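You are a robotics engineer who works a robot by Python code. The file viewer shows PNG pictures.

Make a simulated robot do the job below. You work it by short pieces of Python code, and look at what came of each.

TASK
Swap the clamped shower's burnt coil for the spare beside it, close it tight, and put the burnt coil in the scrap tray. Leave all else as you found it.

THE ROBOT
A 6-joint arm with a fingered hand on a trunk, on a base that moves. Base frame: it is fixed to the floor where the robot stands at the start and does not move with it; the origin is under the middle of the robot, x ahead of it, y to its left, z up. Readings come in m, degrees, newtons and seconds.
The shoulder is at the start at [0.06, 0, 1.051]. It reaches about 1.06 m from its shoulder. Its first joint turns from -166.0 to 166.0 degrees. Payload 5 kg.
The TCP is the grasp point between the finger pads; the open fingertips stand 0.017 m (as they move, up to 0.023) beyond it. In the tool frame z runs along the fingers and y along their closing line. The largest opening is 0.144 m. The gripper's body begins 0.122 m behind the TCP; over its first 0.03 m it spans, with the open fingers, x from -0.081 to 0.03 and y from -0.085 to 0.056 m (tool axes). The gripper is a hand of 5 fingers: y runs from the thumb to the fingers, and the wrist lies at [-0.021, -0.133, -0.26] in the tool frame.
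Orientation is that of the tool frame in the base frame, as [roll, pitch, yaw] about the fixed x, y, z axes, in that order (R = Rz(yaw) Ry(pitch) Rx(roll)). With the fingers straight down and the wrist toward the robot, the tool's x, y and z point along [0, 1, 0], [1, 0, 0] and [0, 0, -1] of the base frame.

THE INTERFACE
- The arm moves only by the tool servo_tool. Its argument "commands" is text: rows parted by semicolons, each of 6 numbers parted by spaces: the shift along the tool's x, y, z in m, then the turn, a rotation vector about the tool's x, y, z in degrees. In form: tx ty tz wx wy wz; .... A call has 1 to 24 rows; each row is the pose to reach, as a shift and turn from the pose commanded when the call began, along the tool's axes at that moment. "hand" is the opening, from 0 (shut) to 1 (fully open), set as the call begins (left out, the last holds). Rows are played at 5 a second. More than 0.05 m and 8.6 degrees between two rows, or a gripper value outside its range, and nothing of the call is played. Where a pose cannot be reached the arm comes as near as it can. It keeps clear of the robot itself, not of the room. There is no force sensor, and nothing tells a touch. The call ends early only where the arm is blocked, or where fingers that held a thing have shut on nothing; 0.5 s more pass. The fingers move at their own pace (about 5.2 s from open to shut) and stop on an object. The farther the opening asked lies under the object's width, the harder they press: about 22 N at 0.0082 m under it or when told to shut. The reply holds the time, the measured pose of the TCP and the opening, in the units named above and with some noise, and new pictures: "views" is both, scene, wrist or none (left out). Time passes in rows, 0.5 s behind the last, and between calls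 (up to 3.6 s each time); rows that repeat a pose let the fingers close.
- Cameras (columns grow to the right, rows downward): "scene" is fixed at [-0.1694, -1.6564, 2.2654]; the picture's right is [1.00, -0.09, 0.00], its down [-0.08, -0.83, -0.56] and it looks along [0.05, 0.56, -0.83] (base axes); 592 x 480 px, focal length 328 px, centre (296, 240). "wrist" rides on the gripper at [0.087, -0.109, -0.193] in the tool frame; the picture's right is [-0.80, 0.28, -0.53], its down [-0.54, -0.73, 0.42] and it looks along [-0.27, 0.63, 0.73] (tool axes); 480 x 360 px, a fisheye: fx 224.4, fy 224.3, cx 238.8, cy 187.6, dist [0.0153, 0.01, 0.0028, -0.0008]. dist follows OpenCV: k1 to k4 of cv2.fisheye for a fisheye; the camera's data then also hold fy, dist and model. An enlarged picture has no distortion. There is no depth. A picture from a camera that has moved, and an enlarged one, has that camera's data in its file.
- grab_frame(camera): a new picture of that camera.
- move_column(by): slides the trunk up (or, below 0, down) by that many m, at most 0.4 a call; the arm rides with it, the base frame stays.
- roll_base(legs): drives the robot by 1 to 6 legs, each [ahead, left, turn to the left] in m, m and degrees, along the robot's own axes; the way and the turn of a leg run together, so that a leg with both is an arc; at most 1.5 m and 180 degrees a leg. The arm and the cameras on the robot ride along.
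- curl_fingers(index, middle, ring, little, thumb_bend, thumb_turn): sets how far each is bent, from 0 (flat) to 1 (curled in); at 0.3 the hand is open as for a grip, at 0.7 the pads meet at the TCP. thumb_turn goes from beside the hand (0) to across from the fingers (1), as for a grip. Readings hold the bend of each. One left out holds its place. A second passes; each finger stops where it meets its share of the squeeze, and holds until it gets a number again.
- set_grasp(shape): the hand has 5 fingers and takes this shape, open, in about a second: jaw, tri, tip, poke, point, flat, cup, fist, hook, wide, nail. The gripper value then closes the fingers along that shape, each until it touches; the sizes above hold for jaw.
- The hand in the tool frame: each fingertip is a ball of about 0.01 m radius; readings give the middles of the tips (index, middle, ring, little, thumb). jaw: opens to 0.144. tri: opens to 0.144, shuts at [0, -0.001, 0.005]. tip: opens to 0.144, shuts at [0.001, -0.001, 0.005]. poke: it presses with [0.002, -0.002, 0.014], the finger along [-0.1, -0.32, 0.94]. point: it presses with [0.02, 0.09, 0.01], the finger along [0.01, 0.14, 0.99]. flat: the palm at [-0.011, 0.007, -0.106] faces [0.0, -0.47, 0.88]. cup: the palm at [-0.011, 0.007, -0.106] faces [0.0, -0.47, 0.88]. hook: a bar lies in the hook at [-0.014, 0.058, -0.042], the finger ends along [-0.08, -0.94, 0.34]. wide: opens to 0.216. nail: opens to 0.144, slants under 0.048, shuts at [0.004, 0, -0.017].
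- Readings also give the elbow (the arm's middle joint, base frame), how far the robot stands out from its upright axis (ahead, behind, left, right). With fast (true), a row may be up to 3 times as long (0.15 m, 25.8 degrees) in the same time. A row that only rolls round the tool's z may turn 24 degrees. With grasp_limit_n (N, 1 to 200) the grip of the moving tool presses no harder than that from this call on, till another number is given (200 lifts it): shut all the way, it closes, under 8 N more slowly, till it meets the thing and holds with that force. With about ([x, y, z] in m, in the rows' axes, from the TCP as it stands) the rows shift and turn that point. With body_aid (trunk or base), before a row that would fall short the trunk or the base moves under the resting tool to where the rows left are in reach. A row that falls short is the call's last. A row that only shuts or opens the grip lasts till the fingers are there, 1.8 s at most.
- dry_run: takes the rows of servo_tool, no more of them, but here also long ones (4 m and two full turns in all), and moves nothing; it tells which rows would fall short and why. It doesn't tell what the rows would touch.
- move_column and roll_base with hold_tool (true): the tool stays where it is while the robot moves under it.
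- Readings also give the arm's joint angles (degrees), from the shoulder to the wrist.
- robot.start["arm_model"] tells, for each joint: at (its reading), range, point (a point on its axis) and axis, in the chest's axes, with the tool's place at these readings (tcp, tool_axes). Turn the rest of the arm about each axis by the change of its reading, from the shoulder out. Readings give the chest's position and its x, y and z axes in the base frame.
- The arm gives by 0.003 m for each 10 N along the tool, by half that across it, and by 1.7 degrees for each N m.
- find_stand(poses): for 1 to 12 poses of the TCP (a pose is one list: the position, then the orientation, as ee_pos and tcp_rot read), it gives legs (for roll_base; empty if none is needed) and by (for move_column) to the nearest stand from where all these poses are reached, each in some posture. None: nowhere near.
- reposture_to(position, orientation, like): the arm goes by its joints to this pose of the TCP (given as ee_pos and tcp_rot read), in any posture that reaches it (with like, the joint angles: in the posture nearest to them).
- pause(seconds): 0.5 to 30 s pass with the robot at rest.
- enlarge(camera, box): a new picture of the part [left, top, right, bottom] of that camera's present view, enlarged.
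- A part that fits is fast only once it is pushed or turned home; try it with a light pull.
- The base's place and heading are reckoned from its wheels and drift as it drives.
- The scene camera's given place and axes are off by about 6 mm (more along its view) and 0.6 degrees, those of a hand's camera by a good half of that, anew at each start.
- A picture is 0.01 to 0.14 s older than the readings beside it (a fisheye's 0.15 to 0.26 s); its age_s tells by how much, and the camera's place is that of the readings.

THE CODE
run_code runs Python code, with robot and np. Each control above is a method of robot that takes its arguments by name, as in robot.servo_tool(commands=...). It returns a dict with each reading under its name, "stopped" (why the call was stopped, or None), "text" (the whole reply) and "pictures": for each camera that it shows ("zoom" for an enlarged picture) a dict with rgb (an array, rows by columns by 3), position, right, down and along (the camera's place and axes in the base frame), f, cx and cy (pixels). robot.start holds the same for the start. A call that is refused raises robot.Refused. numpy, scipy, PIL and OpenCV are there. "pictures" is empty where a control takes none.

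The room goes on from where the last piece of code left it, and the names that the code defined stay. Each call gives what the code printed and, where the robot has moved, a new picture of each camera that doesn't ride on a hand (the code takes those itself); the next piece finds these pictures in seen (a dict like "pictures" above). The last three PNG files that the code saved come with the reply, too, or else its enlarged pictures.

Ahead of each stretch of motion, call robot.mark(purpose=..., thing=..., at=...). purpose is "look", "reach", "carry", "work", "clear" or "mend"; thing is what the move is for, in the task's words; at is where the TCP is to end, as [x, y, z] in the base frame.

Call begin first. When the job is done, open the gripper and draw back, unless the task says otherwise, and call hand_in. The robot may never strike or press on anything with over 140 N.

Request:
begin()

```text
The code runs in /workdir/runs/start0.
clock: 0.0
ee_pos: [0.3202, -0.435, 1.1235]
tcp_rot: [-180.0, 0.0, 90.0]
gripper_width: 0.1438
shape: jaw
bend: [0.3, 0.3, 0.3, 0.3, 0.3, 0.97]
fingertips: [[0.0089, 0.0804, 0.0053], [-0.0162, 0.0823, 0.0059], [-0.0394, 0.0833, -0.0004], [-0.0606, 0.08, -0.0254], [0.0, -0.0836, 0.0027]]
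joint angles: [74.5, 3.6, 0.0, 94.3, 11.0, 88.5, -108.3]
elbow: [0.0748, -0.0584, 1.4016]
trunk travel left (down, up): [-0.46, 0.13]
robot x, y, heading: [-0.0012, 0.0029, -0.0]
stands out: [0.428, 0.319, 0.319, 0.524]
chest position: [0.0007, -0.0011, 1.0502]
chest axes: [[1.0, 0.0, -0.0001], [0.0, 1.0, 0.0007], [0.0001, -0.0007, 1.0]]
at 0 s; pictures: scene
```

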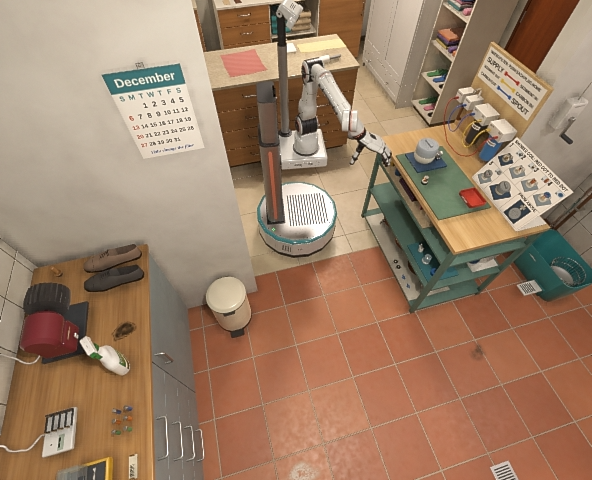

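```python
from PIL import Image
import cv2
def sv(p,name,scale=1):
    im=Image.fromarray(p['rgb'])
    if scale!=1: im=im.resize((int(im.width*scale),int(im.height*scale)),Image.LANCZOS)
    im.save(name)
def zoom(cam,box,name):
    r=robot.enlarge(camera=cam,box=box); p=r['pictures']['zoom']; sv(p,name); return p
z1=zoom('scene',[370,30,592,270],'z1.png')
z2=zoom('scene',[465,130,580,235],'z2.png')
z3=zoom('scene',[440,35,560,165],'z3.png')
print(z1['rgb'].shape, {k:v for k,v in z1.items() if k!='rgb'})
print(robot.start['arm_model']); print(robot.start.keys())
```

```text
(480, 592, 3) {'position': array([-0.1694, -1.6564,  2.2654]), 'right': array([ 0.9956, -0.0933,  0.    ]), 'down': array([-0.0774, -0.8255, -0.559 ]), 'along': array([ 0.0522,  0.5566, -0.8292]), 'f': 656.3, 'cx': 0.0, 'cy': 420.0, 'age_s': 0.043}
{'at': [74.48, 3.61, 0.0, 94.3, 11.03, 88.51, -108.26], 'range': [[-164.0, 164.0], [-84.0, 118.0], [0.0, 0.0], [2.0, 147.0], [-164.0, 164.0], [-164.0, 164.0], [-172.0, 172.0]], 'point': [[0.0599, 0.0006, -0.1714], [0.0599, 0.0008, 0.0002], [0.0617, -0.0056, 0.1062], [0.0763, -0.0581, 0.3509], [0.1126, -0.1885, 0.3717], [0.1865, -0.4548, 0.3335], [0.2286, -0.4549, 0.2776]], 'axis': [[0.0001, -0.0007, -1.0], [0.9635, 0.2676, -0.0001], [0.0, 0.0, 0.0], [0.9635, 0.2676, -0.0001], [0.265, -0.9545, -0.1369], [0.9576, -0.2718, 0.0955], [0.6017, -0.0008, -0.7987]], 'slides': [False, False, False, False, False, False, False], 'tcp': [0.3198, -0.4338, 0.0732], 'tool_axes': [[0.0006, 1.0, -0.0006], [1.0, -0.0006, -0.0002], [-0.0002, -0.0006, -1.0]]}
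dict_keys(['stopped', 'text', 'clock', 'ee_pos', 'tcp_rot', 'gripper_width', 'shape', 'bend', 'fingertips', 'joint angles', 'elbow', 'trunk travel left (down, up)', 'robot x, y, heading', 'stands out', 'chest position', 'chest axes', 'pictures', 'arm_model'])
at 0 s; pictures: z1.png, z2.png, z3.png
```

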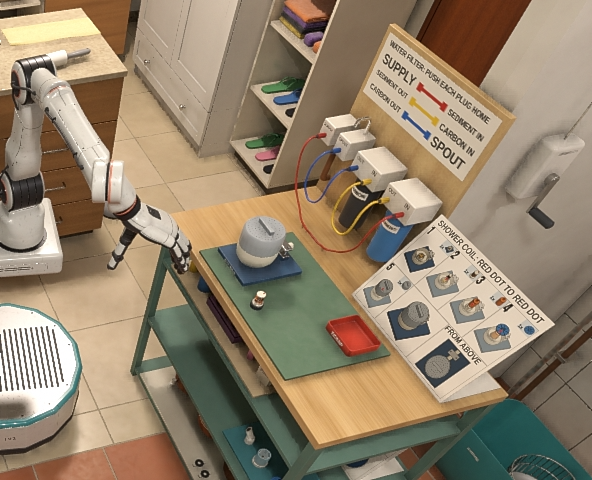

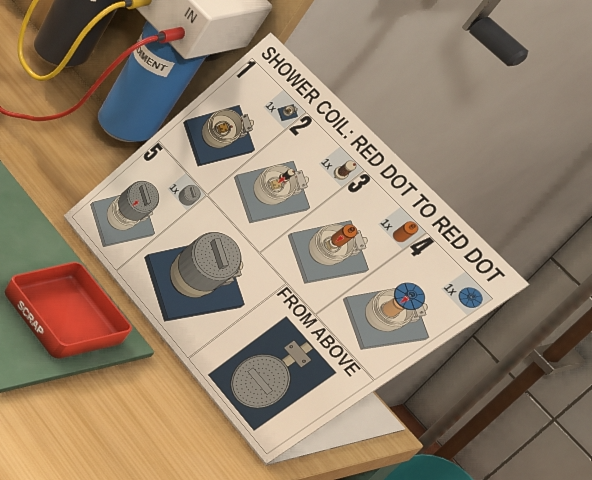

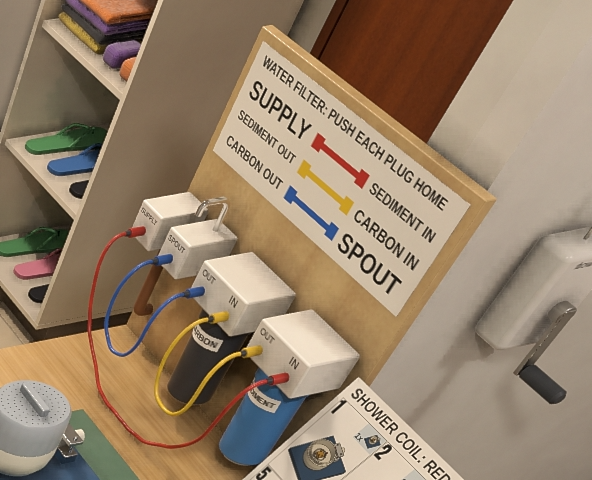

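```python
def zoom2(cam,box,name,s=2):
    r=robot.enlarge(camera=cam,box=box); p=r['pictures']['zoom']; sv(p,name,s); return p
za=zoom2('scene',[490,145,540,185],'z1.png')
zb=zoom2('scene',[515,168,565,208],'z2.png')
zc=zoom2('scene',[472,160,535,228],'z3.png')
```

```text
at 0 s; pictures: z1.png, z2.png, z3.png
```

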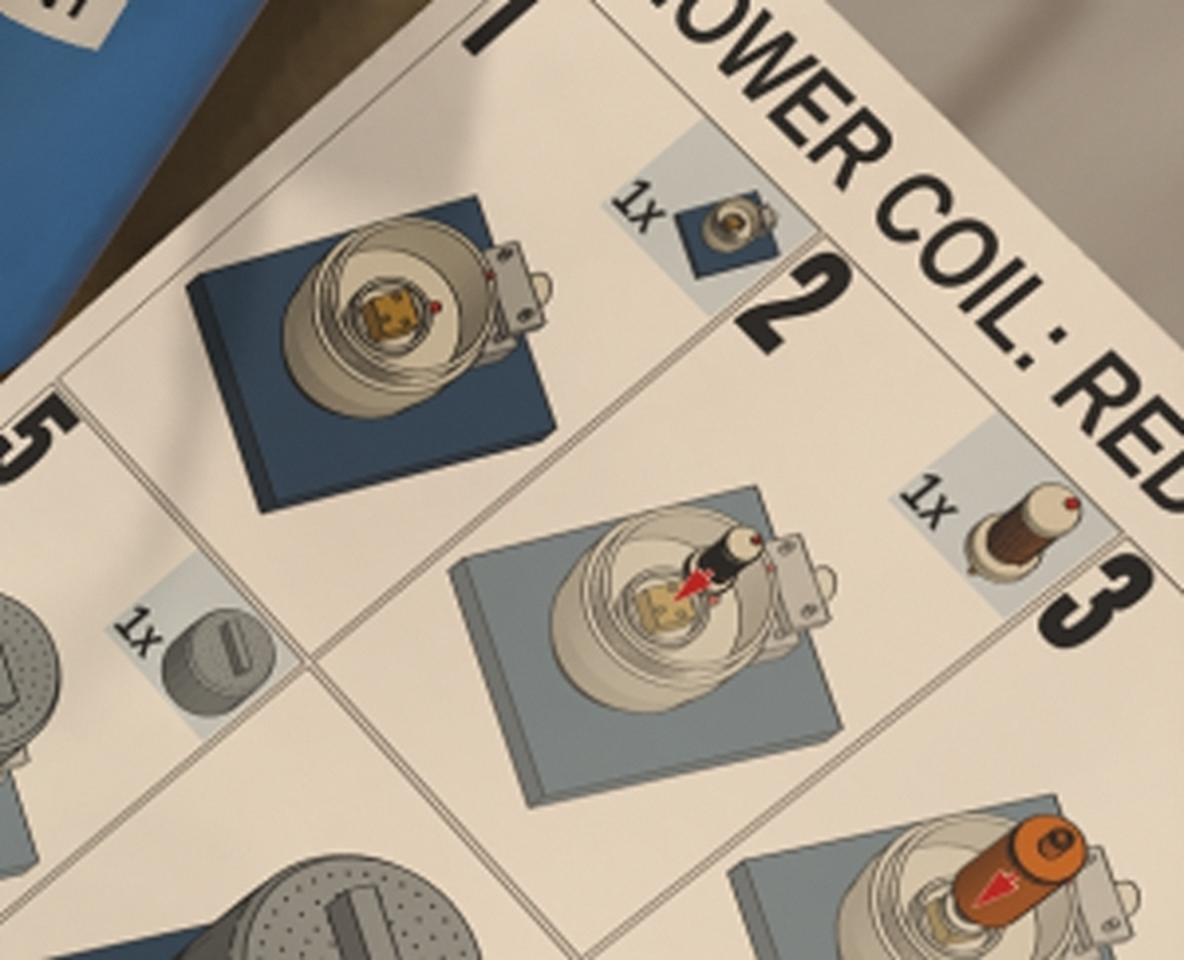

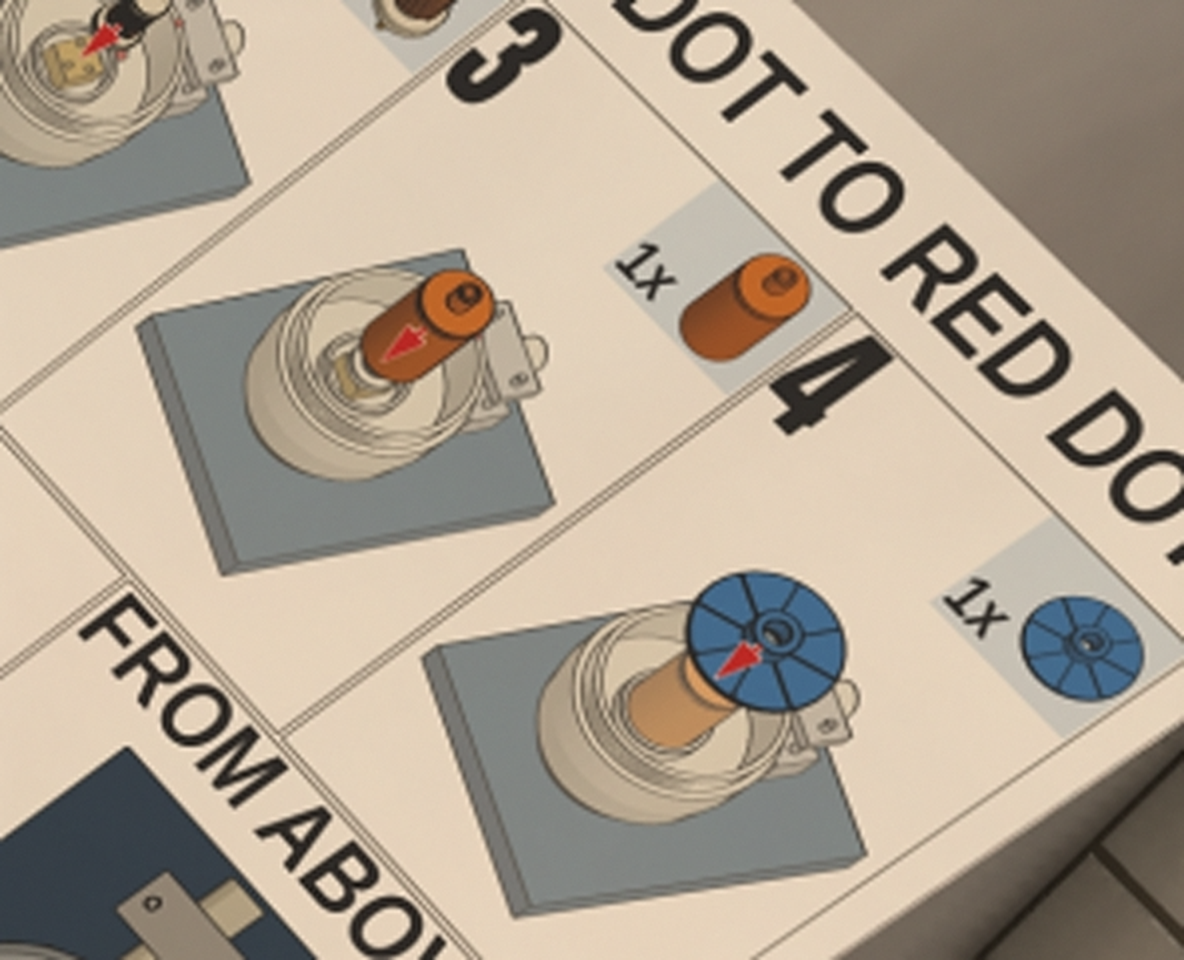

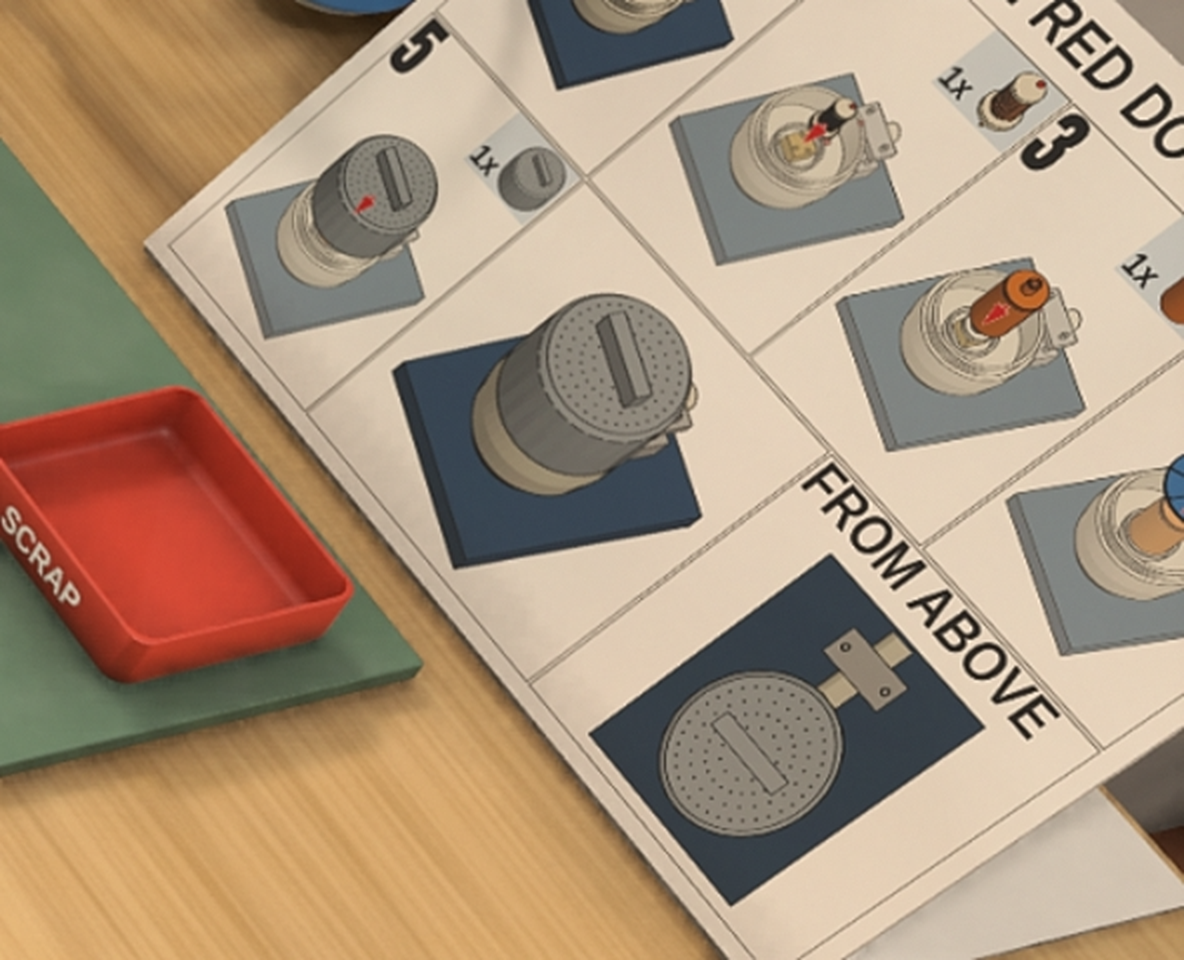

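```python
zs=zoom2('scene',[403,133,453,173],'z1.png')
zp=zoom2('scene',[412,168,440,192],'z2.png')
w=robot.grab_frame(camera='wrist')['pictures']['wrist']; sv(w,'w.png',2)
print({k:v for k,v in w.items() if k!='rgb'})
print({k:v for k,v in zs.items() if k!='rgb'})
print({k:v for k,v in zp.items() if k!='rgb'})
```

```text
{'position': array([ 0.2102, -0.348 ,  1.3164]), 'right': array([ 0.2831, -0.7964,  0.5344]), 'down': array([-0.7275, -0.5414, -0.4215]), 'along': array([ 0.6249, -0.2695, -0.7326]), 'f': 224.4, 'cx': 238.8, 'cy': 187.6, 'fy': 224.3, 'dist': array([ 0.0153,  0.01  ,  0.0028, -0.0008]), 'model': 'fisheye', 'age_s': 0.233}
{'position': array([-0.1694, -1.6564,  2.2654]), 'right': array([ 0.9956, -0.0933,  0.    ]), 'down': array([-0.0774, -0.8255, -0.559 ]), 'along': array([ 0.0522,  0.5566, -0.8292]), 'f': 3885.5, 'cx': -1266.9, 'cy': 1270.1, 'age_s': 0.043}
{'position': array([-0.1694, -1.6564,  2.2654]), 'right': array([ 0.9956, -0.0933,  0.    ]), 'down': array([-0.0774, -0.8255, -0.559 ]), 'along': array([ 0.0522,  0.5566, -0.8292]), 'f': 5250.7, 'cx': -1784.0, 'cy': 1200.0, 'age_s': 0.043}
at 0 s; pictures: z1.png, z2.png, w.png
```

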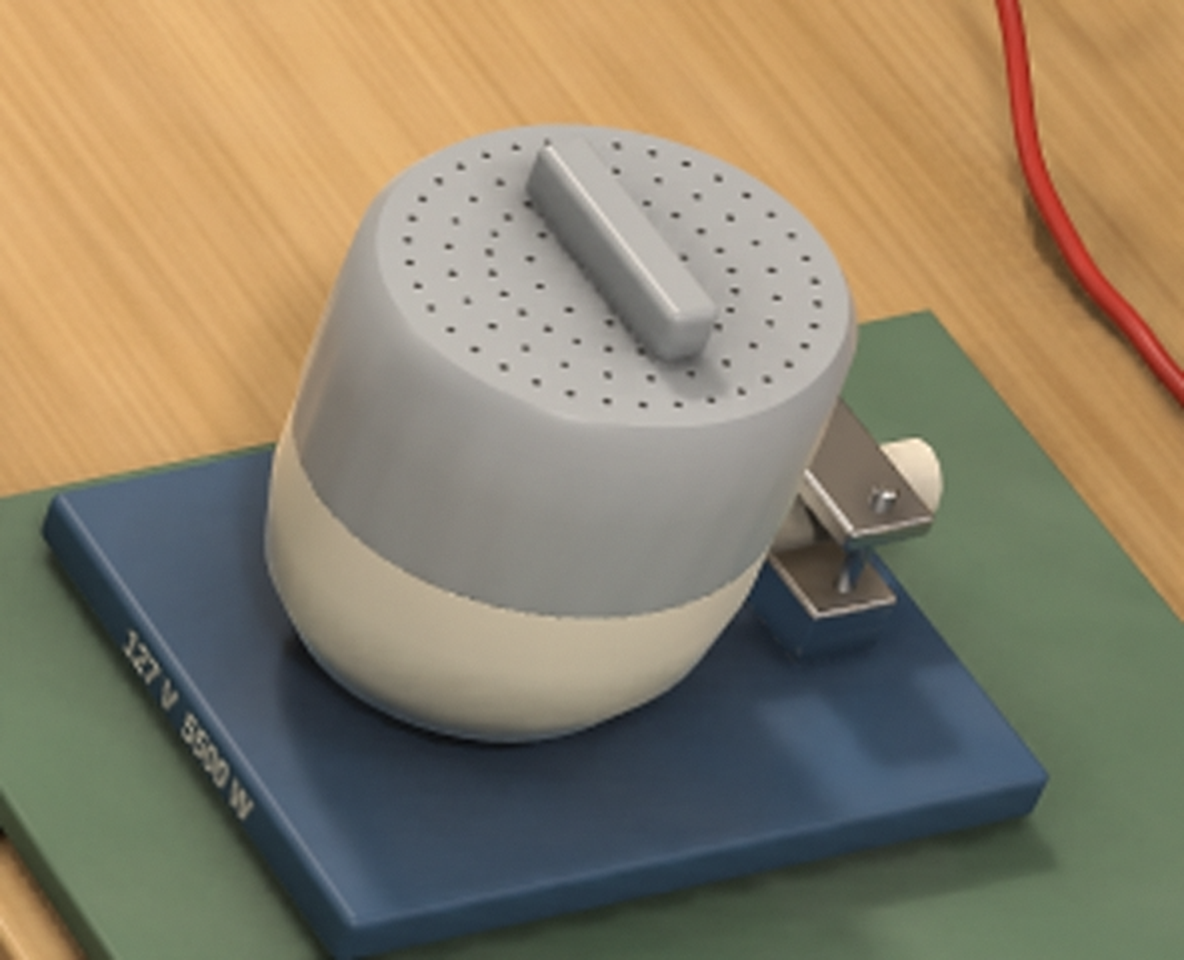

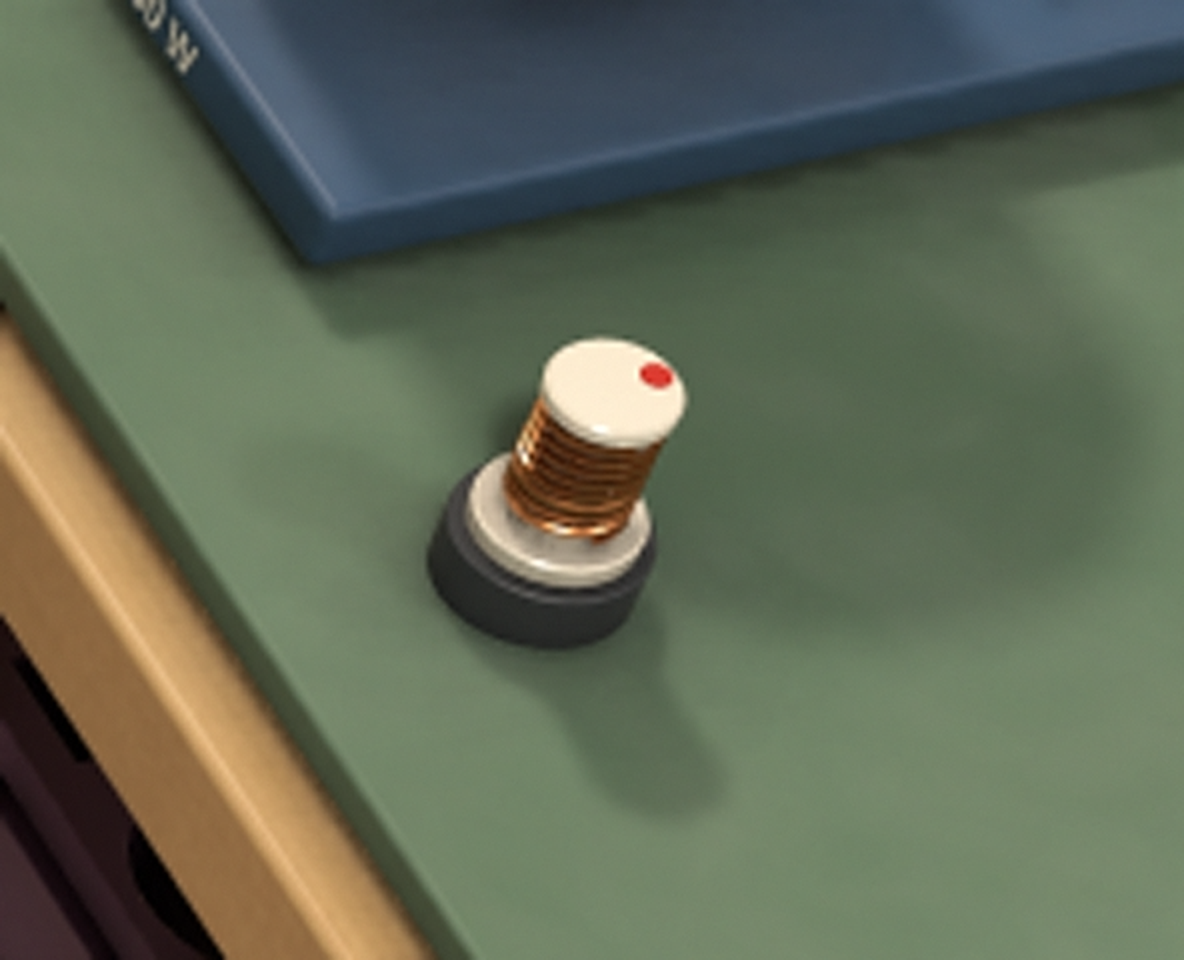

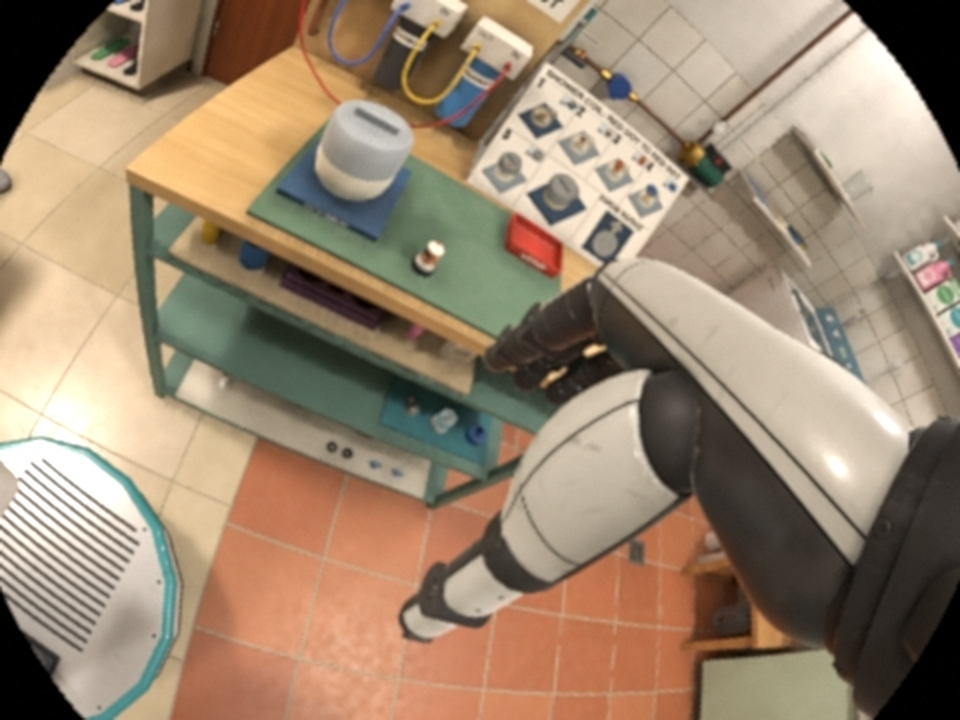

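```python
ws=zoom2('wrist',[120,35,230,130],'z1.png')
wp=zoom2('wrist',[190,90,300,180],'z2.png')
wq=zoom2('wrist',[230,25,350,140],'z3.png')
for p in (ws,wp): print(p['rgb'].shape,{k:v for k,v in p.items() if k!='rgb'})
```

```text
(480, 480, 3) {'position': array([ 0.2102, -0.348 ,  1.3164]), 'right': array([ 0.2831, -0.7964,  0.5344]), 'down': array([-0.7275, -0.5414, -0.4215]), 'along': array([ 0.6249, -0.2695, -0.7326]), 'f': 731.9, 'cx': 509.1, 'cy': 663.0, 'age_s': 0.233}
(480, 480, 3) {'position': array([ 0.2102, -0.348 ,  1.3164]), 'right': array([ 0.2831, -0.7964,  0.5344]), 'down': array([-0.7275, -0.5414, -0.4215]), 'along': array([ 0.6249, -0.2695, -0.7326]), 'f': 900.1, 'cx': 211.6, 'cy': 468.9, 'age_s': 0.233}
at 0 s; pictures: z1.png, z2.png, z3.png
```

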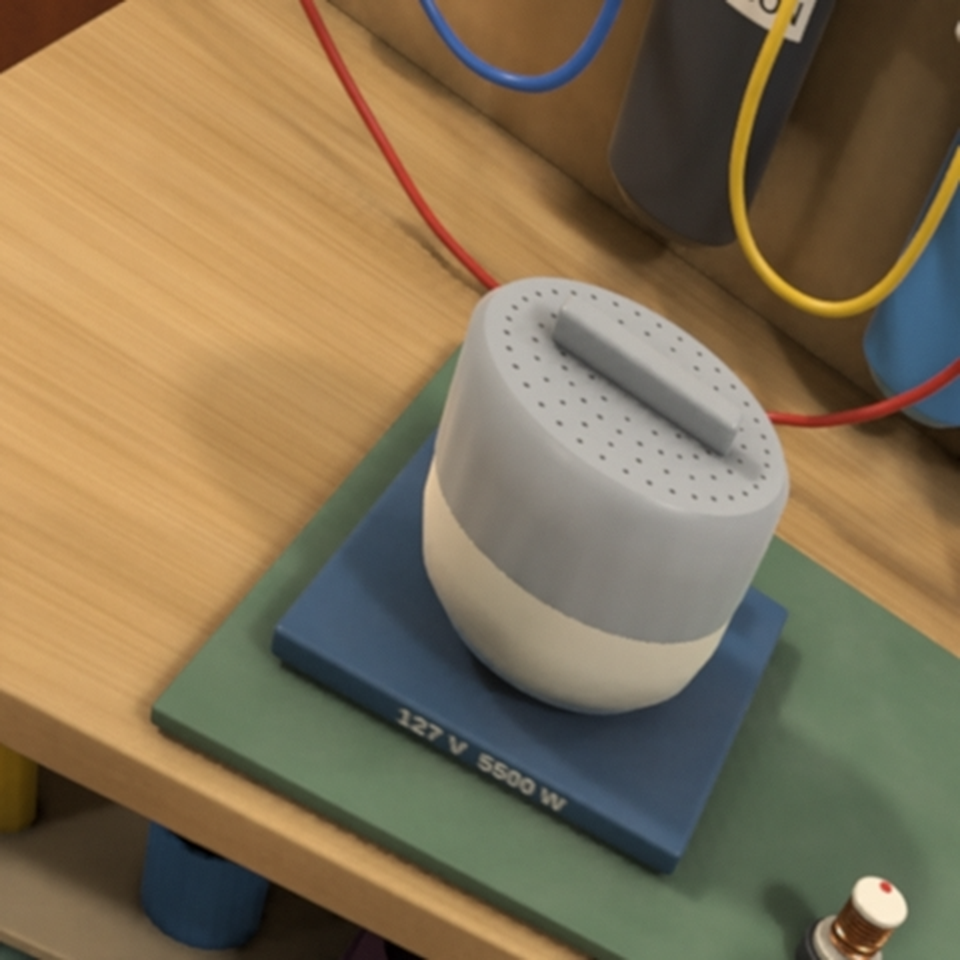

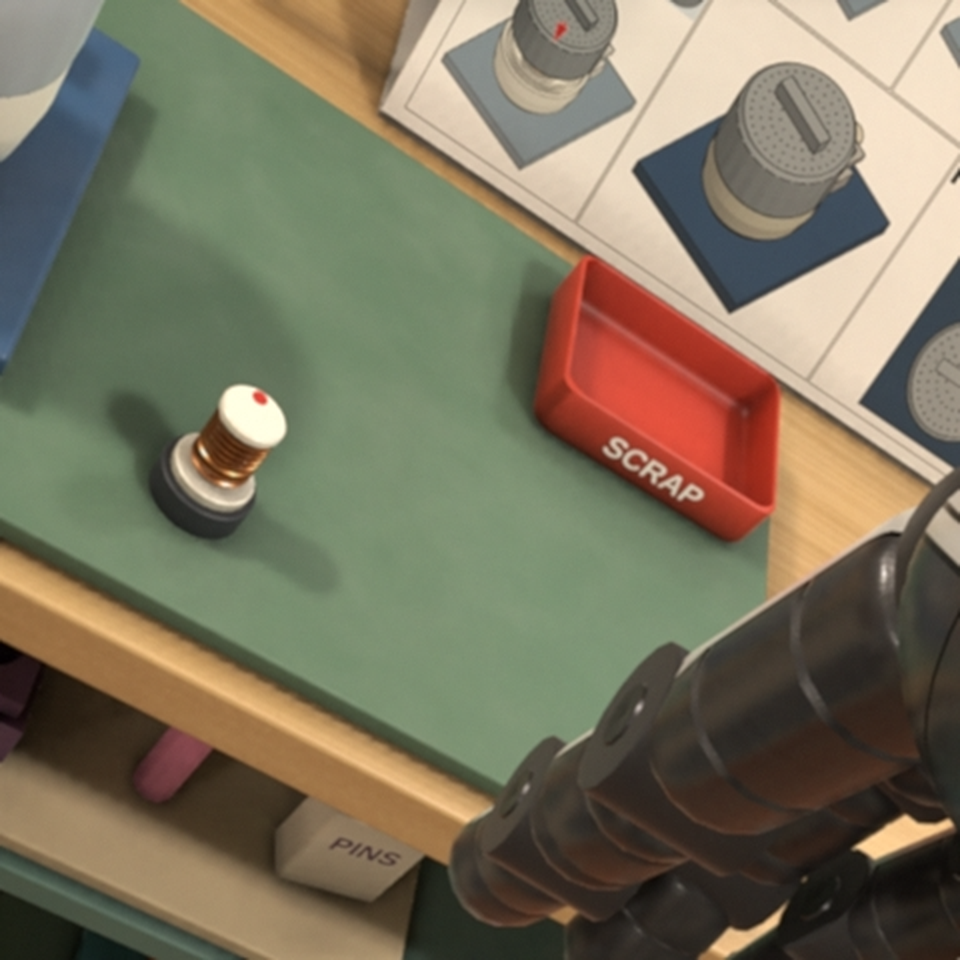

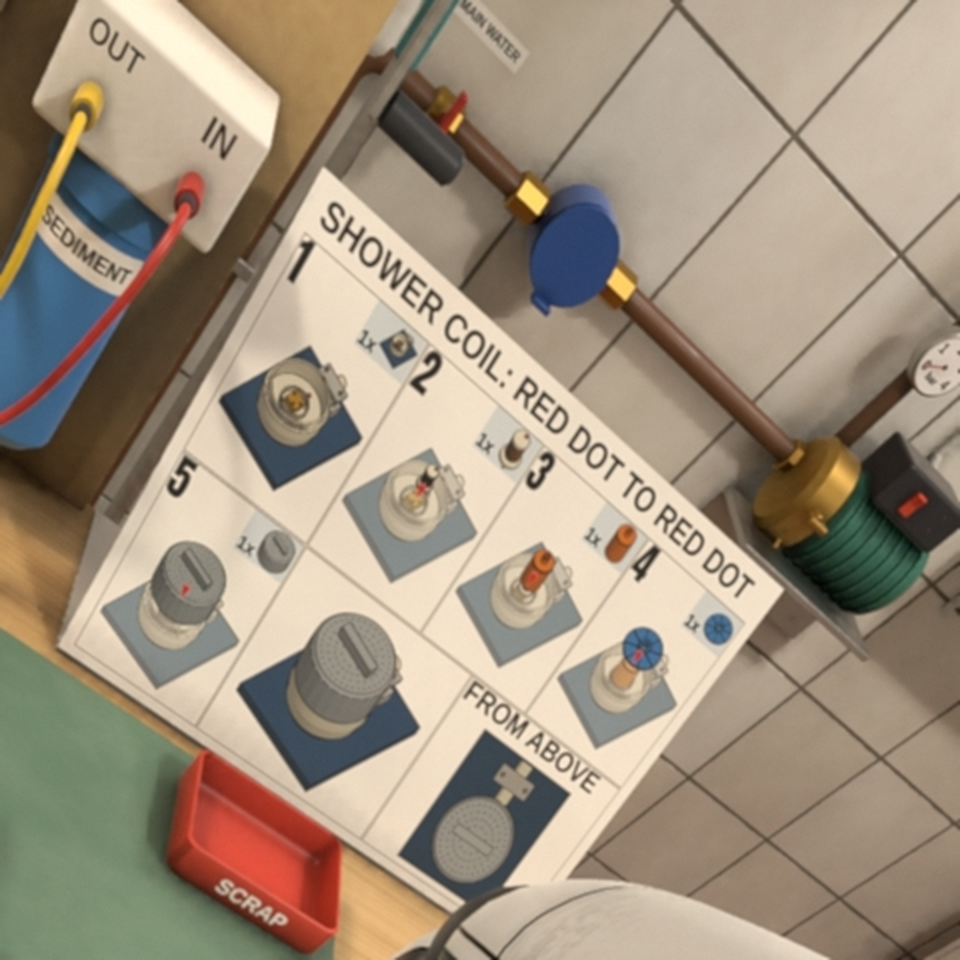

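```python
np.set_printoptions(precision=4,suppress=True,linewidth=160)
def ray(p,u,v,s=2):
    u=(u+0.5)/s-0.5; v=(v+0.5)/s-0.5
    if p.get('model')=='fisheye':
        K=np.array([[p['f'],0,p['cx']],[0,p['fy'],p['cy']],[0,0,1]])
        x,y=cv2.fisheye.undistortPoints(np.array([[[u,v]]],float),K,np.array(p['dist']))[0,0]
    else:
        x=(u-p['cx'])/p['f']; y=(v-p['cy'])/p['f']
    d=p['along']+x*p['right']+y*p['down']
    return np.array(p['position']),d/np.linalg.norm(d)
def tri(*rs):
    A=np.zeros((3,3));b=np.zeros(3)
    for o,d in rs:
        M=np.eye(3)-np.outer(d,d);A+=M;b+=M@o
    X=np.linalg.solve(A,b)
    return X,[round(float(np.linalg.norm(np.cross(X-o,d))),4) for o,d in rs]
def onz(r,z):
    o,d=r; return o+d*(z-o[2])/d[2]
def proj(p,X,s=2):
    X=np.atleast_2d(X)-p['position']
    c=np.stack([X@p['right'],X@p['down'],X@p['along']],1)
    if p.get('model')=='fisheye':
        K=np.array([[p['f'],0,p['cx']],[0,p['fy'],p['cy']],[0,0,1]])
        uv=cv2.fisheye.distortPoints((c[:,:2]/c[:,2:]).reshape(-1,1,2),K,np.array(p['dist'])).reshape(-1,2)
    else:
        uv=c[:,:2]/c[:,2:]*p['f']+[p['cx'],p['cy']]
    return (uv+0.5)*s-0.5
for n,a,b in [('pl1',(55,497),(275,632)),('pl2',(352,925),(678,860)),('pl3',(1047,775),(788,613)),('rib1',(565,145),(573,302)),('rib2',(695,312),(735,418))]:
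    print(n,tri(ray(zs,*a),ray(ws,*b)))
print('dot',tri(ray(zp,656,375),ray(wp,260,398)))
print('sparetop',tri(ray(zp,615,388),ray(wp,253,414)))
print('matcorner',tri(ray(z1,199,251,1),ray(ws,153,708)))
print('tray',tri(ray(zc,185,388),ray(wp,588,257)),tri(ray(zc,350,588),ray(wp,780,385)),tri(ray(zc,135,640),ray(wp,772,512)))
print('sheet',tri(ray(zc,145,245),ray(wp,381,110)), tri(ray(z2,272,33,1),ray(wq,325,168)),tri(ray(z2,528,284,1),ray(wq,783,591)))
```

```text
pl1 (array([ 0.6599, -0.1352,  0.873 ]), [0.0045, 0.0045])
pl2 (array([ 0.6917, -0.2954,  0.8709]), [0.0043, 0.0043])
pl3 (array([ 0.8811, -0.2632,  0.8742]), [0.0033, 0.0033])
rib1 (array([ 0.7375, -0.1725,  1.0106]), [0.0038, 0.0038])
rib2 (array([ 0.7515, -0.2326,  1.0081]), [0.0039, 0.0039])
dot (array([ 0.718 , -0.3713,  0.904 ]), [0.0048, 0.0048])
sparetop (array([ 0.7108, -0.3723,  0.9023]), [0.0048, 0.0048])
matcorner (array([ 0.6066, -0.1251,  0.8559]), [0.0067, 0.0067])
tray (array([ 0.9666, -0.4618,  0.8846]), [0.0034, 0.0034]) (array([ 0.9859, -0.573 ,  0.8873]), [0.0026, 0.0026]) (array([ 0.8953, -0.588 ,  0.8859]), [0.0044, 0.0044])
sheet (array([ 1.0107, -0.3508,  0.8497]), [0.0034, 0.0034]) (array([ 1.1553, -0.3231,  1.1075]), [0.0011, 0.0011]) (array([ 1.2301, -0.7306,  1.1099]), [0.0011, 0.0011])
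at 0 s; pictures: none, as the robot has not moved
```

```python
from scipy.spatial.transform import Rotation as Rot
from scipy.optimize import least_squares
AM=robot.start['arm_model']
q0=np.array(AM['at']);PT=np.array(AM['point']);AX=np.array(AM['axis']);RG=np.array(AM['range'])
T0=np.eye(4);T0[:3,:3]=np.array(AM['tool_axes']).T;T0[:3,3]=AM['tcp']
def fk(q,full=False):
    T=np.eye(4);pts=[]
    for i in range(7):
        pts.append((T@np.r_[PT[i],1])[:3])
        if i==2: continue
        R=Rot.from_rotvec(AX[i]/np.linalg.norm(AX[i])*np.radians(q[i]-q0[i])).as_matrix()
        A=np.eye(4);A[:3,:3]=R;A[:3,3]=PT[i]-R@PT[i];T=T@A
    T=T@T0
    return (T,np.array(pts)) if full else T
IDX=[0,1,3,4,5,6]
def ik(p,R,qi,chest):
    def f(x):
        q=np.zeros(7);q[IDX]=x;T=fk(q)
        return np.r_[T[:3,3]+chest-p,0.3*Rot.from_matrix(T[:3,:3]@R.T).as_rotvec()]
    x0=np.clip(np.array(qi)[IDX],RG[IDX,0]+1e-3,RG[IDX,1]-1e-3)
    s=least_squares(f,x0,bounds=(RG[IDX,0],RG[IDX,1]))
    q=np.zeros(7);q[IDX]=s.x
    return q,np.linalg.norm(s.fun)
def Rdown(yaw): return Rot.from_euler('xyz',[180,0,yaw],degrees=True).as_matrix()
for chest in ([0,0,1.05],[0.12,0,1.05],[0.12,0,1.17]):
    chest=np.array(chest);print(chest)
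    q=q0.copy()
    for t in np.linspace(0,1,8):
        q,e=ik(np.array([0.32,-0.435,1.12])*(1-t)+t*np.array([0.745,-0.2,0.975]),Rdown(90),q,chest)
    qm=q.copy()
    for sg in (1,-1):
        q=qm.copy()
        for k in range(0,19):
            q,e=ik(np.array([0.745,-0.2,0.975]),Rdown(90+sg*10*k),q,chest)
            if k%3==0 or e>1e-3: print(90+sg*10*k,q.round(0),round(e,4))
            if e>1e-3: break
# cap size
for z in (0.996,):
    P=np.array([onz(ray(ws,*a),z) for a in [(485,320),(545,280),(600,287),(700,345),(780,470),(740,513),(660,503),(560,440)]])
    s=least_squares(lambda c:np.hypot(P[:,0]-c[0],P[:,1]-c[1])-c[2],[0.745,-0.2,0.05]);print(s.x,s.fun)
for z in (0.92,0.925,0.93):
    P=np.array([onz(ray(ws,*a),z) for a in [(436,480),(480,552),(540,602),(600,630),(660,642),(715,631)]])
    s=least_squares(lambda c:np.hypot(P[:,0]-c[0],P[:,1]-c[1])-c[2],[0.745,-0.2,0.05]);print(z,s.x,s.fun)
```

```text
[0.   0.   1.05]
90 [ 22.  27.   0.  84.  12.  42. -47.] 0.0
120 [ 26.  37.   0.  70.  18.  67. -90.] 0.0
150 [  27.   52.    0.   43.    6.  101. -122.] 0.0
170 [  26.   70.    0.   12.  -12.  133. -147.] 0.0112
90 [ 22.  27.   0.  84.  12.  42. -47.] 0.0
60 [ 15.  25.   0.  87. -26.  38.  16.] 0.0
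30 [  9.  30.   0.  80. -53.  60.  54.] 0.0
0 [  6.  40.   0.  63. -65.  90.  67.] 0.0
-30 [  6.  61.   0.  28. -83. 133.  60.] 0.0
-40 [   6.   70.    0.   12. -100.  154.   48.] 0.01
[0.12 0.   1.05]
90 [ 27.  11.   0. 107.  21.  38. -59.] 0.0
120 [  32.   19.    0.   96.   24.   63. -101.] 0.0
150 [  32.   30.    0.   79.   12.   90. -131.] 0.0
180 [  30.   42.    0.   61.   -9.  119. -162.] 0.0
190 [  28.   45.    0.   56.  -16.  127. -172.] 0.0068
90 [ 27.  11.   0. 107.  21.  38. -59.] 0.0
60 [ 19.   8.   0. 111. -23.  30.  15.] 0.0
30 [ 11.  11.   0. 106. -54.  51.  61.] 0.0
0 [  7.  20.   0.  94. -63.  79.  78.] 0.0
-30 [  7.  31.   0.  78. -67. 106.  86.] 0.0
-60 [ 10.  43.   0.  59. -75. 136.  88.] 0.0
-90 [ 14.  51.   0.  46. -84. 164.  89.] 0.0079
[0.12 0.   1.17]
90 [ 27.  20.   0. 113.  46.  24. -79.] 0.0
120 [  32.   28.    0.  102.   37.   51. -111.] 0.0
150 [  32.   38.    0.   86.   20.   77. -135.] 0.0
180 [  30.   48.    0.   68.   -1.  103. -161.] 0.0
200 [  25.   50.    0.   63.  -12.  111. -172.] 0.0297
90 [ 27.  20.   0. 113.  46.  24. -79.] 0.0
60 [ 19.  18.   0. 117. -39.  13.  41.] 0.0
30 [ 11.  21.   0. 112. -65.  39.  83.] 0.0
0 [  7.  29.   0. 100. -64.  66.  93.] 0.0
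-30 [  7.  39.   0.  84. -62.  91. 100.] 0.0
-60 [ 10.  49.   0.  66. -61. 116. 106.] 0.0
-90 [ 14.  58.   0.  51. -61. 137. 114.] 0.0
[ 0.7498 -0.1991  0.0548] [ 0.0004 -0.0012  0.0008  0.0003 -0.0004 -0.0003  0.0008 -0.0004]
0.92 [ 0.779  -0.1909  0.0628] [-0.0002  0.      0.0006 -0.0002 -0.0006  0.0004]
0.925 [ 0.7719 -0.1929  0.062 ] [-0.0002  0.      0.0006 -0.0002 -0.0006  0.0004]
0.93 [ 0.7647 -0.1949  0.0612] [-0.0002  0.      0.0006 -0.0002 -0.0006  0.0004]
at 0 s; pictures: none, as the robot has not moved
```

```python
for i in range(3):
    r=robot.grab_frame(camera='wrist'); print(r.keys(), r['text'][:300], r['pictures']['wrist']['position'], r['pictures']['wrist']['along'])
for chest in ([0.15,-0.15,1.05],[0.15,-0.2,1.05]):
    chest=np.array(chest);print(chest)
    for tgt in ([0.748,-0.2,0.975],[0.93,-0.52,0.9],[0.71,-0.372,0.89],[0.74,-0.02,0.89],[0.78,-0.54,0.89]):
        tgt=np.array(tgt);q=q0.copy()
        for t in np.linspace(0,1,8):
            q,e=ik((np.array([0.32,-0.435,0.07])+chest)*(1-t)+t*tgt,Rdown(90),q,chest)
        qm=q.copy();out=[]
        for sg in (1,-1):
            q=qm.copy();m6=999
            for k in range(0,25):
                qn,e=ik(tgt,Rdown(90+sg*10*k),q,chest)
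                if e>1e-3: break
                q=qn;m6=min(m6,abs(q[5]))
            out.append((90+sg*10*(k-1),q.round(0),round(m6)))
        print(tgt,out)
print(onz(ray(robot.start['pictures']['scene'],257,292,1),0), onz(ray(z1,133,372,1),0), onz(ray(z1,316,446,1),0.85),onz(ray(z1,172,213,1),0.85),onz(ray(z1,316,185,1),0.85))
print('mat',[onz(ray(z1,*a,1),0.856) for a in [(199,251),(285,377),(390,353),(292,232)]])
```

```text
dict_keys(['stopped', 'text', 'taken', 'pictures']) taken [ 0.2102 -0.348   1.3164] [ 0.6249 -0.2695 -0.7326]
dict_keys(['stopped', 'text', 'taken', 'pictures']) taken [ 0.2102 -0.348   1.3164] [ 0.6249 -0.2695 -0.7326]
dict_keys(['stopped', 'text', 'taken', 'pictures']) taken [ 0.2102 -0.348   1.3164] [ 0.6249 -0.2695 -0.7326]
[ 0.15 -0.15  1.05]
[ 0.748 -0.2    0.975] [(200, array([  16.,   33.,    0.,   75.,   -9.,  116., -168.]), 28), (-140, array([ 12.,  38.,   0.,  67., -26., 132., 169.]), 27)]
[ 0.93 -0.52  0.9 ] [(110, array([ 36.,  63.,   0.,  36.,  13.,  75., -87.]), 52), (-10, array([ 18.,  74.,   0.,  15., -69., 104.,  50.]), 37)]
[ 0.71  -0.372  0.89 ] [(180, array([  34.,   38.,    0.,   79.,   -3.,  104., -165.]), 30), (-140, array([ 29.,  45.,   0.,  68., -25., 124., 165.]), 13)]
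[ 0.74 -0.02  0.89] [(220, array([  -4.,   38.,    0.,   79.,   -4.,  106., -168.]), 13), (-110, array([ -9.,  45.,   0.,  68., -26., 125., 163.]), 17)]
[ 0.78 -0.54  0.89] [(160, array([  44.,   68.,    0.,   26.,  -10.,  125., -156.]), 45), (-70, array([ 25.,  74.,   0.,  16., -94., 155.,  62.]), 22)]
[ 0.15 -0.2   1.05]
[ 0.748 -0.2    0.975] [(200, array([  11.,   31.,    0.,   78.,   -5.,  112., -163.]), 27), (-130, array([  6.,  39.,   0.,  66., -30., 135., 164.]), 27)]
[ 0.93 -0.52  0.9 ] [(130, array([  34.,   75.,    0.,   13.,    6.,   99., -106.]), 46), (-10, array([ 14.,  63.,   0.,  34., -67.,  98.,  61.]), 34)]
[ 0.71  -0.372  0.89 ] [(190, array([  29.,   37.,    0.,   82.,   -5.,  106., -170.]), 25), (-140, array([ 25.,  41.,   0.,  75., -20., 118., 171.]), 12)]
[ 0.74 -0.02  0.89] [(220, array([  -8.,   39.,    0.,   77.,   -2.,  104., -163.]), 14), (-110, array([-13.,  47.,   0.,  65., -24., 125., 167.]), 21)]
[ 0.78 -0.54  0.89] [(170, array([  40.,   62.,    0.,   38.,  -11.,  123., -163.]), 40), (-80, array([ 23.,  70.,   0.,  22., -94., 162.,  69.]), 20)]
[-0.3628 -0.578  -0.    ] [0.5767 0.0623 0.    ] [ 0.7093 -0.8601  0.85  ] [0.5623 0.0617 0.85  ] [1.089 0.16  0.85 ]
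mat [array([ 0.5998, -0.1326,  0.856 ]), array([ 0.7013, -0.6425,  0.856 ]), array([ 1.0202, -0.5878,  0.856 ]), array([ 0.9204, -0.0732,  0.856 ])]
at 0 s; pictures: none, as the robot has not moved
```

```python
def show(r,keys=('stopped','clock','ee_pos','tcp_rot','gripper_width','bend','fingertips','joint angles','chest position')):
    for k in keys: print(k,r.get(k))
robot.mark(purpose='reach',thing='shower cap',at=[0.47,-0.635,1.1235])
r=robot.roll_base(legs=[[0.15,-0.2,0]]); print(r['text'])
r1=r
r=robot.set_grasp(shape='tri'); show(r)
w1=robot.grab_frame(camera='wrist')['pictures']['wrist']; sv(w1,'w.png',2)
```

```text
clock: 2.1
ee_pos: [0.4696, -0.632, 1.1228]
tcp_rot: [180.0, -0.1, 90.3]
gripper_width: 0.1442
shape: jaw
bend: [0.3, 0.3, 0.3, 0.3, 0.3, 0.97]
fingertips: [[0.0089, 0.0804, 0.0053], [-0.0162, 0.0823, 0.0059], [-0.0394, 0.0833, -0.0004], [-0.0606, 0.08, -0.0254], [0.0, -0.0836, 0.0027]]
joint angles: [74.5, 3.6, 0.0, 94.2, 11.0, 88.6, -108.2]
elbow: [0.2248, -0.2562, 1.4]
trunk travel left (down, up): [-0.46, 0.13]
robot x, y, heading: [0.1459, -0.1942, 0.4]
stands out: [0.428, 0.319, 0.319, 0.524]
chest position: [0.1482, -0.1986, 1.0504]
chest axes: [[1.0, 0.0061, -0.0001], [-0.0061, 1.0, 0.0008], [0.0001, -0.0008, 1.0]]
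stopped None
clock 3.0
ee_pos [0.4695, -0.6319, 1.1232]
tcp_rot [180.0, 0.0, 90.3]
gripper_width 0.1421
bend [0.31, 0.3, 0.92, 0.93, 0.31, 0.97]
fingertips [[0.0114, 0.0807, 0.0046], [-0.0126, 0.0823, 0.0061], [-0.0364, -0.0104, -0.0717], [-0.052, -0.0127, -0.0814], [0.0, -0.0836, 0.0027]]
joint angles [74.5, 3.6, 0.0, 94.3, 11.0, 88.5, -108.2]
chest position [0.1481, -0.1986, 1.0504]
at 3 s; pictures: scene, w.png
```

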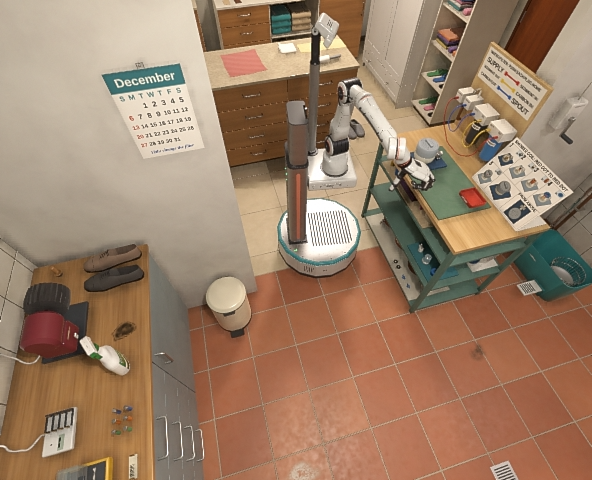

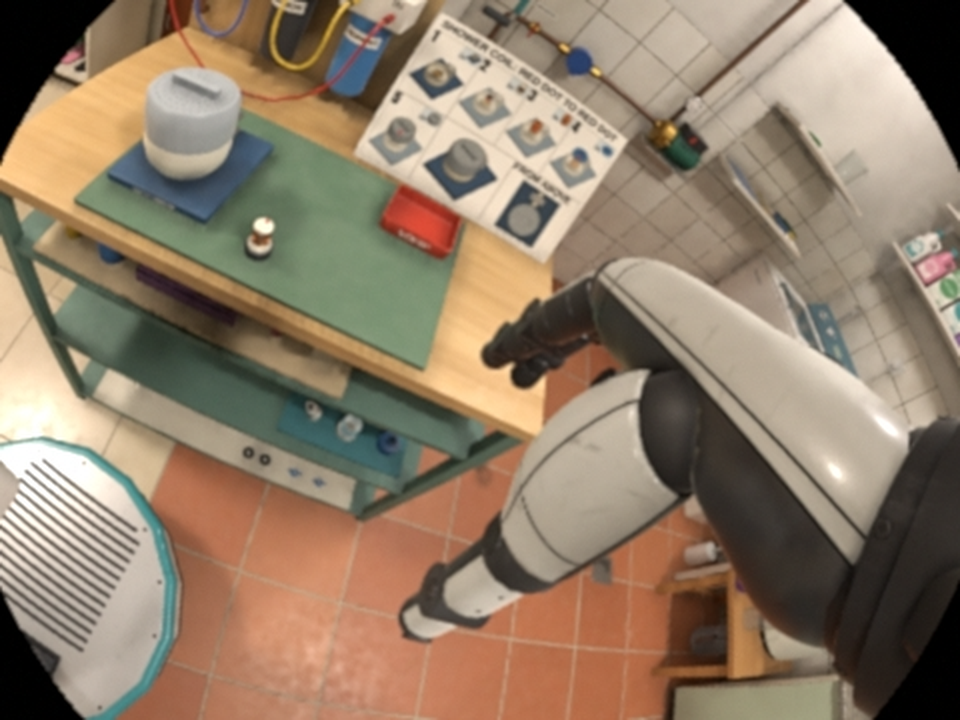

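```python
CH=np.array([0.1481,-0.1986,1.0504])
S={'p':np.array([0.4695,-0.632,1.123]),'R':Rdown(90.33),'r':r}
LOG=[]
def Rm(r): return Rot.from_euler('xyz',r['tcp_rot'],degrees=True).as_matrix()
def rows_of(poses):
    out=[]
    for p,R in poses:
        t=S['R'].T@(np.array(p)-S['p']); w=np.degrees(Rot.from_matrix(S['R'].T@R).as_rotvec())
        if out:
            pw=out[-1][3:]; n=np.linalg.norm(w)
            if n>1e-6:
                alt=w-w/n*360
                if np.linalg.norm(alt-pw)<np.linalg.norm(w-pw): w=alt
        out.append(np.r_[t,w])
    return '; '.join(' '.join('%.5f'%x for x in o) for o in out)
def play(poses,quiet=False,**kw):
    r=robot.servo_tool(commands=rows_of(poses),**kw)
    S['r']=r
    if r['stopped'] is None: S['p']=np.array(poses[-1][0],float);S['R']=poses[-1][1]
    else:
        print(r['text']); S['p']=np.array(r['ee_pos']);S['R']=Rm(r)
    dp=np.array(r['ee_pos'])-S['p']; dw=np.degrees(Rot.from_matrix(Rm(r)@S['R'].T).as_rotvec())
    LOG.append((S['p'].copy(),S['R'].copy(),r))
    if not quiet:
        print('t',r['clock'],'pos',r['ee_pos'],'rot',r['tcp_rot'],'w',r['gripper_width'],'dp mm',(dp*1000).round(1),'dw',dw.round(2),'q',r['joint angles'],'chest',r['chest position'])
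        print('  tips',r['fingertips'][0],r['fingertips'][1],r['fingertips'][4],'bend',r['bend'])
    return r
def dry(poses): print(robot.dry_run(commands=rows_of(poses))['text'])
def seg(p0,y0,p1,y1,n=None,step=0.035,ast=8.3):
    p0=np.array(p0,float);p1=np.array(p1,float)
    if n is None: n=int(max(1,np.ceil(np.linalg.norm(p1-p0)/step),np.ceil(abs(y1-y0)/ast)))
    return [(p0+(p1-p0)*k/n,Rdown(y0+(y1-y0)*k/n)) for k in range(1,n+1)]
VIEWS={}
def wz(X,rad,name=None,fn=None):
    # enlarged wrist picture round point X
    w=robot.grab_frame(camera='wrist')['pictures']['wrist']
    u,v=proj(w,np.array(X,float),1)[0]; h=rad/np.linalg.norm(np.array(X)-w['position'])*224
    box=[int(max(0,u-h)),int(max(0,v-h)),int(min(480,u+h+1)),int(min(360,v+h+1))]
    p=dict(robot.enlarge(camera='wrist',box=box)['pictures']['zoom']); p['rd']=S['r']; p['full']=w; p['cmd']=(S['p'].copy(),S['R'].copy())
    if name: VIEWS[name]=p
    if fn: sv(p,fn,2)
    return p
SC=robot.start['pictures']['scene']
def sz(X,h,fn=None,name=None):
    u,v=proj(SC,np.array(X,float),1)[0]
    p=dict(robot.enlarge(camera='scene',box=[int(u-h*1.23),int(v-h),int(u+h*1.23),int(v+h)])['pictures']['zoom']);p['rd']=S['r']
    if name: VIEWS[name]=p
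    if fn: sv(p,fn,2)
    return p
wz([0.748,-0.2,0.97],0.1,'c1','z1.png')
sz([0.47,-0.632,1.17],32,'z2.png')
P1=seg(S['p'],90.33,[0.70,-0.29,1.08],-10)
dry(P1)
dry([P1[-1],([0.748,-0.2,1.05],Rdown(-110)),([0.748,-0.2,0.98],Rdown(-110))]+[([0.748,-0.2,0.98],Rdown(y)) for y in range(-80,200,30)])
```

```text
every row is in reach
fingertips at the last pose, as now bent (base frame): [[0.698, -0.371, 1.076], [0.674, -0.368, 1.075], [0.667, -0.272, 1.153], [0.652, -0.267, 1.162], [0.715, -0.207, 1.078]]
would fall short: row 2, 3 (row 2: joint 5 at its end (1 is at the shoulder); short by 0.045 m and 42.0 degrees; another posture of the arm reaches the last pose; with body_aid the robot looks for a place from which the rows are in reach)
fingertips at the last pose, as now bent (base frame): [[0.723, -0.121, 0.976], [0.747, -0.116, 0.975], [0.786, -0.204, 1.053], [0.802, -0.203, 1.062], [0.763, -0.281, 0.978]]
at 3 s; pictures: scene, z1.png, z2.png
```

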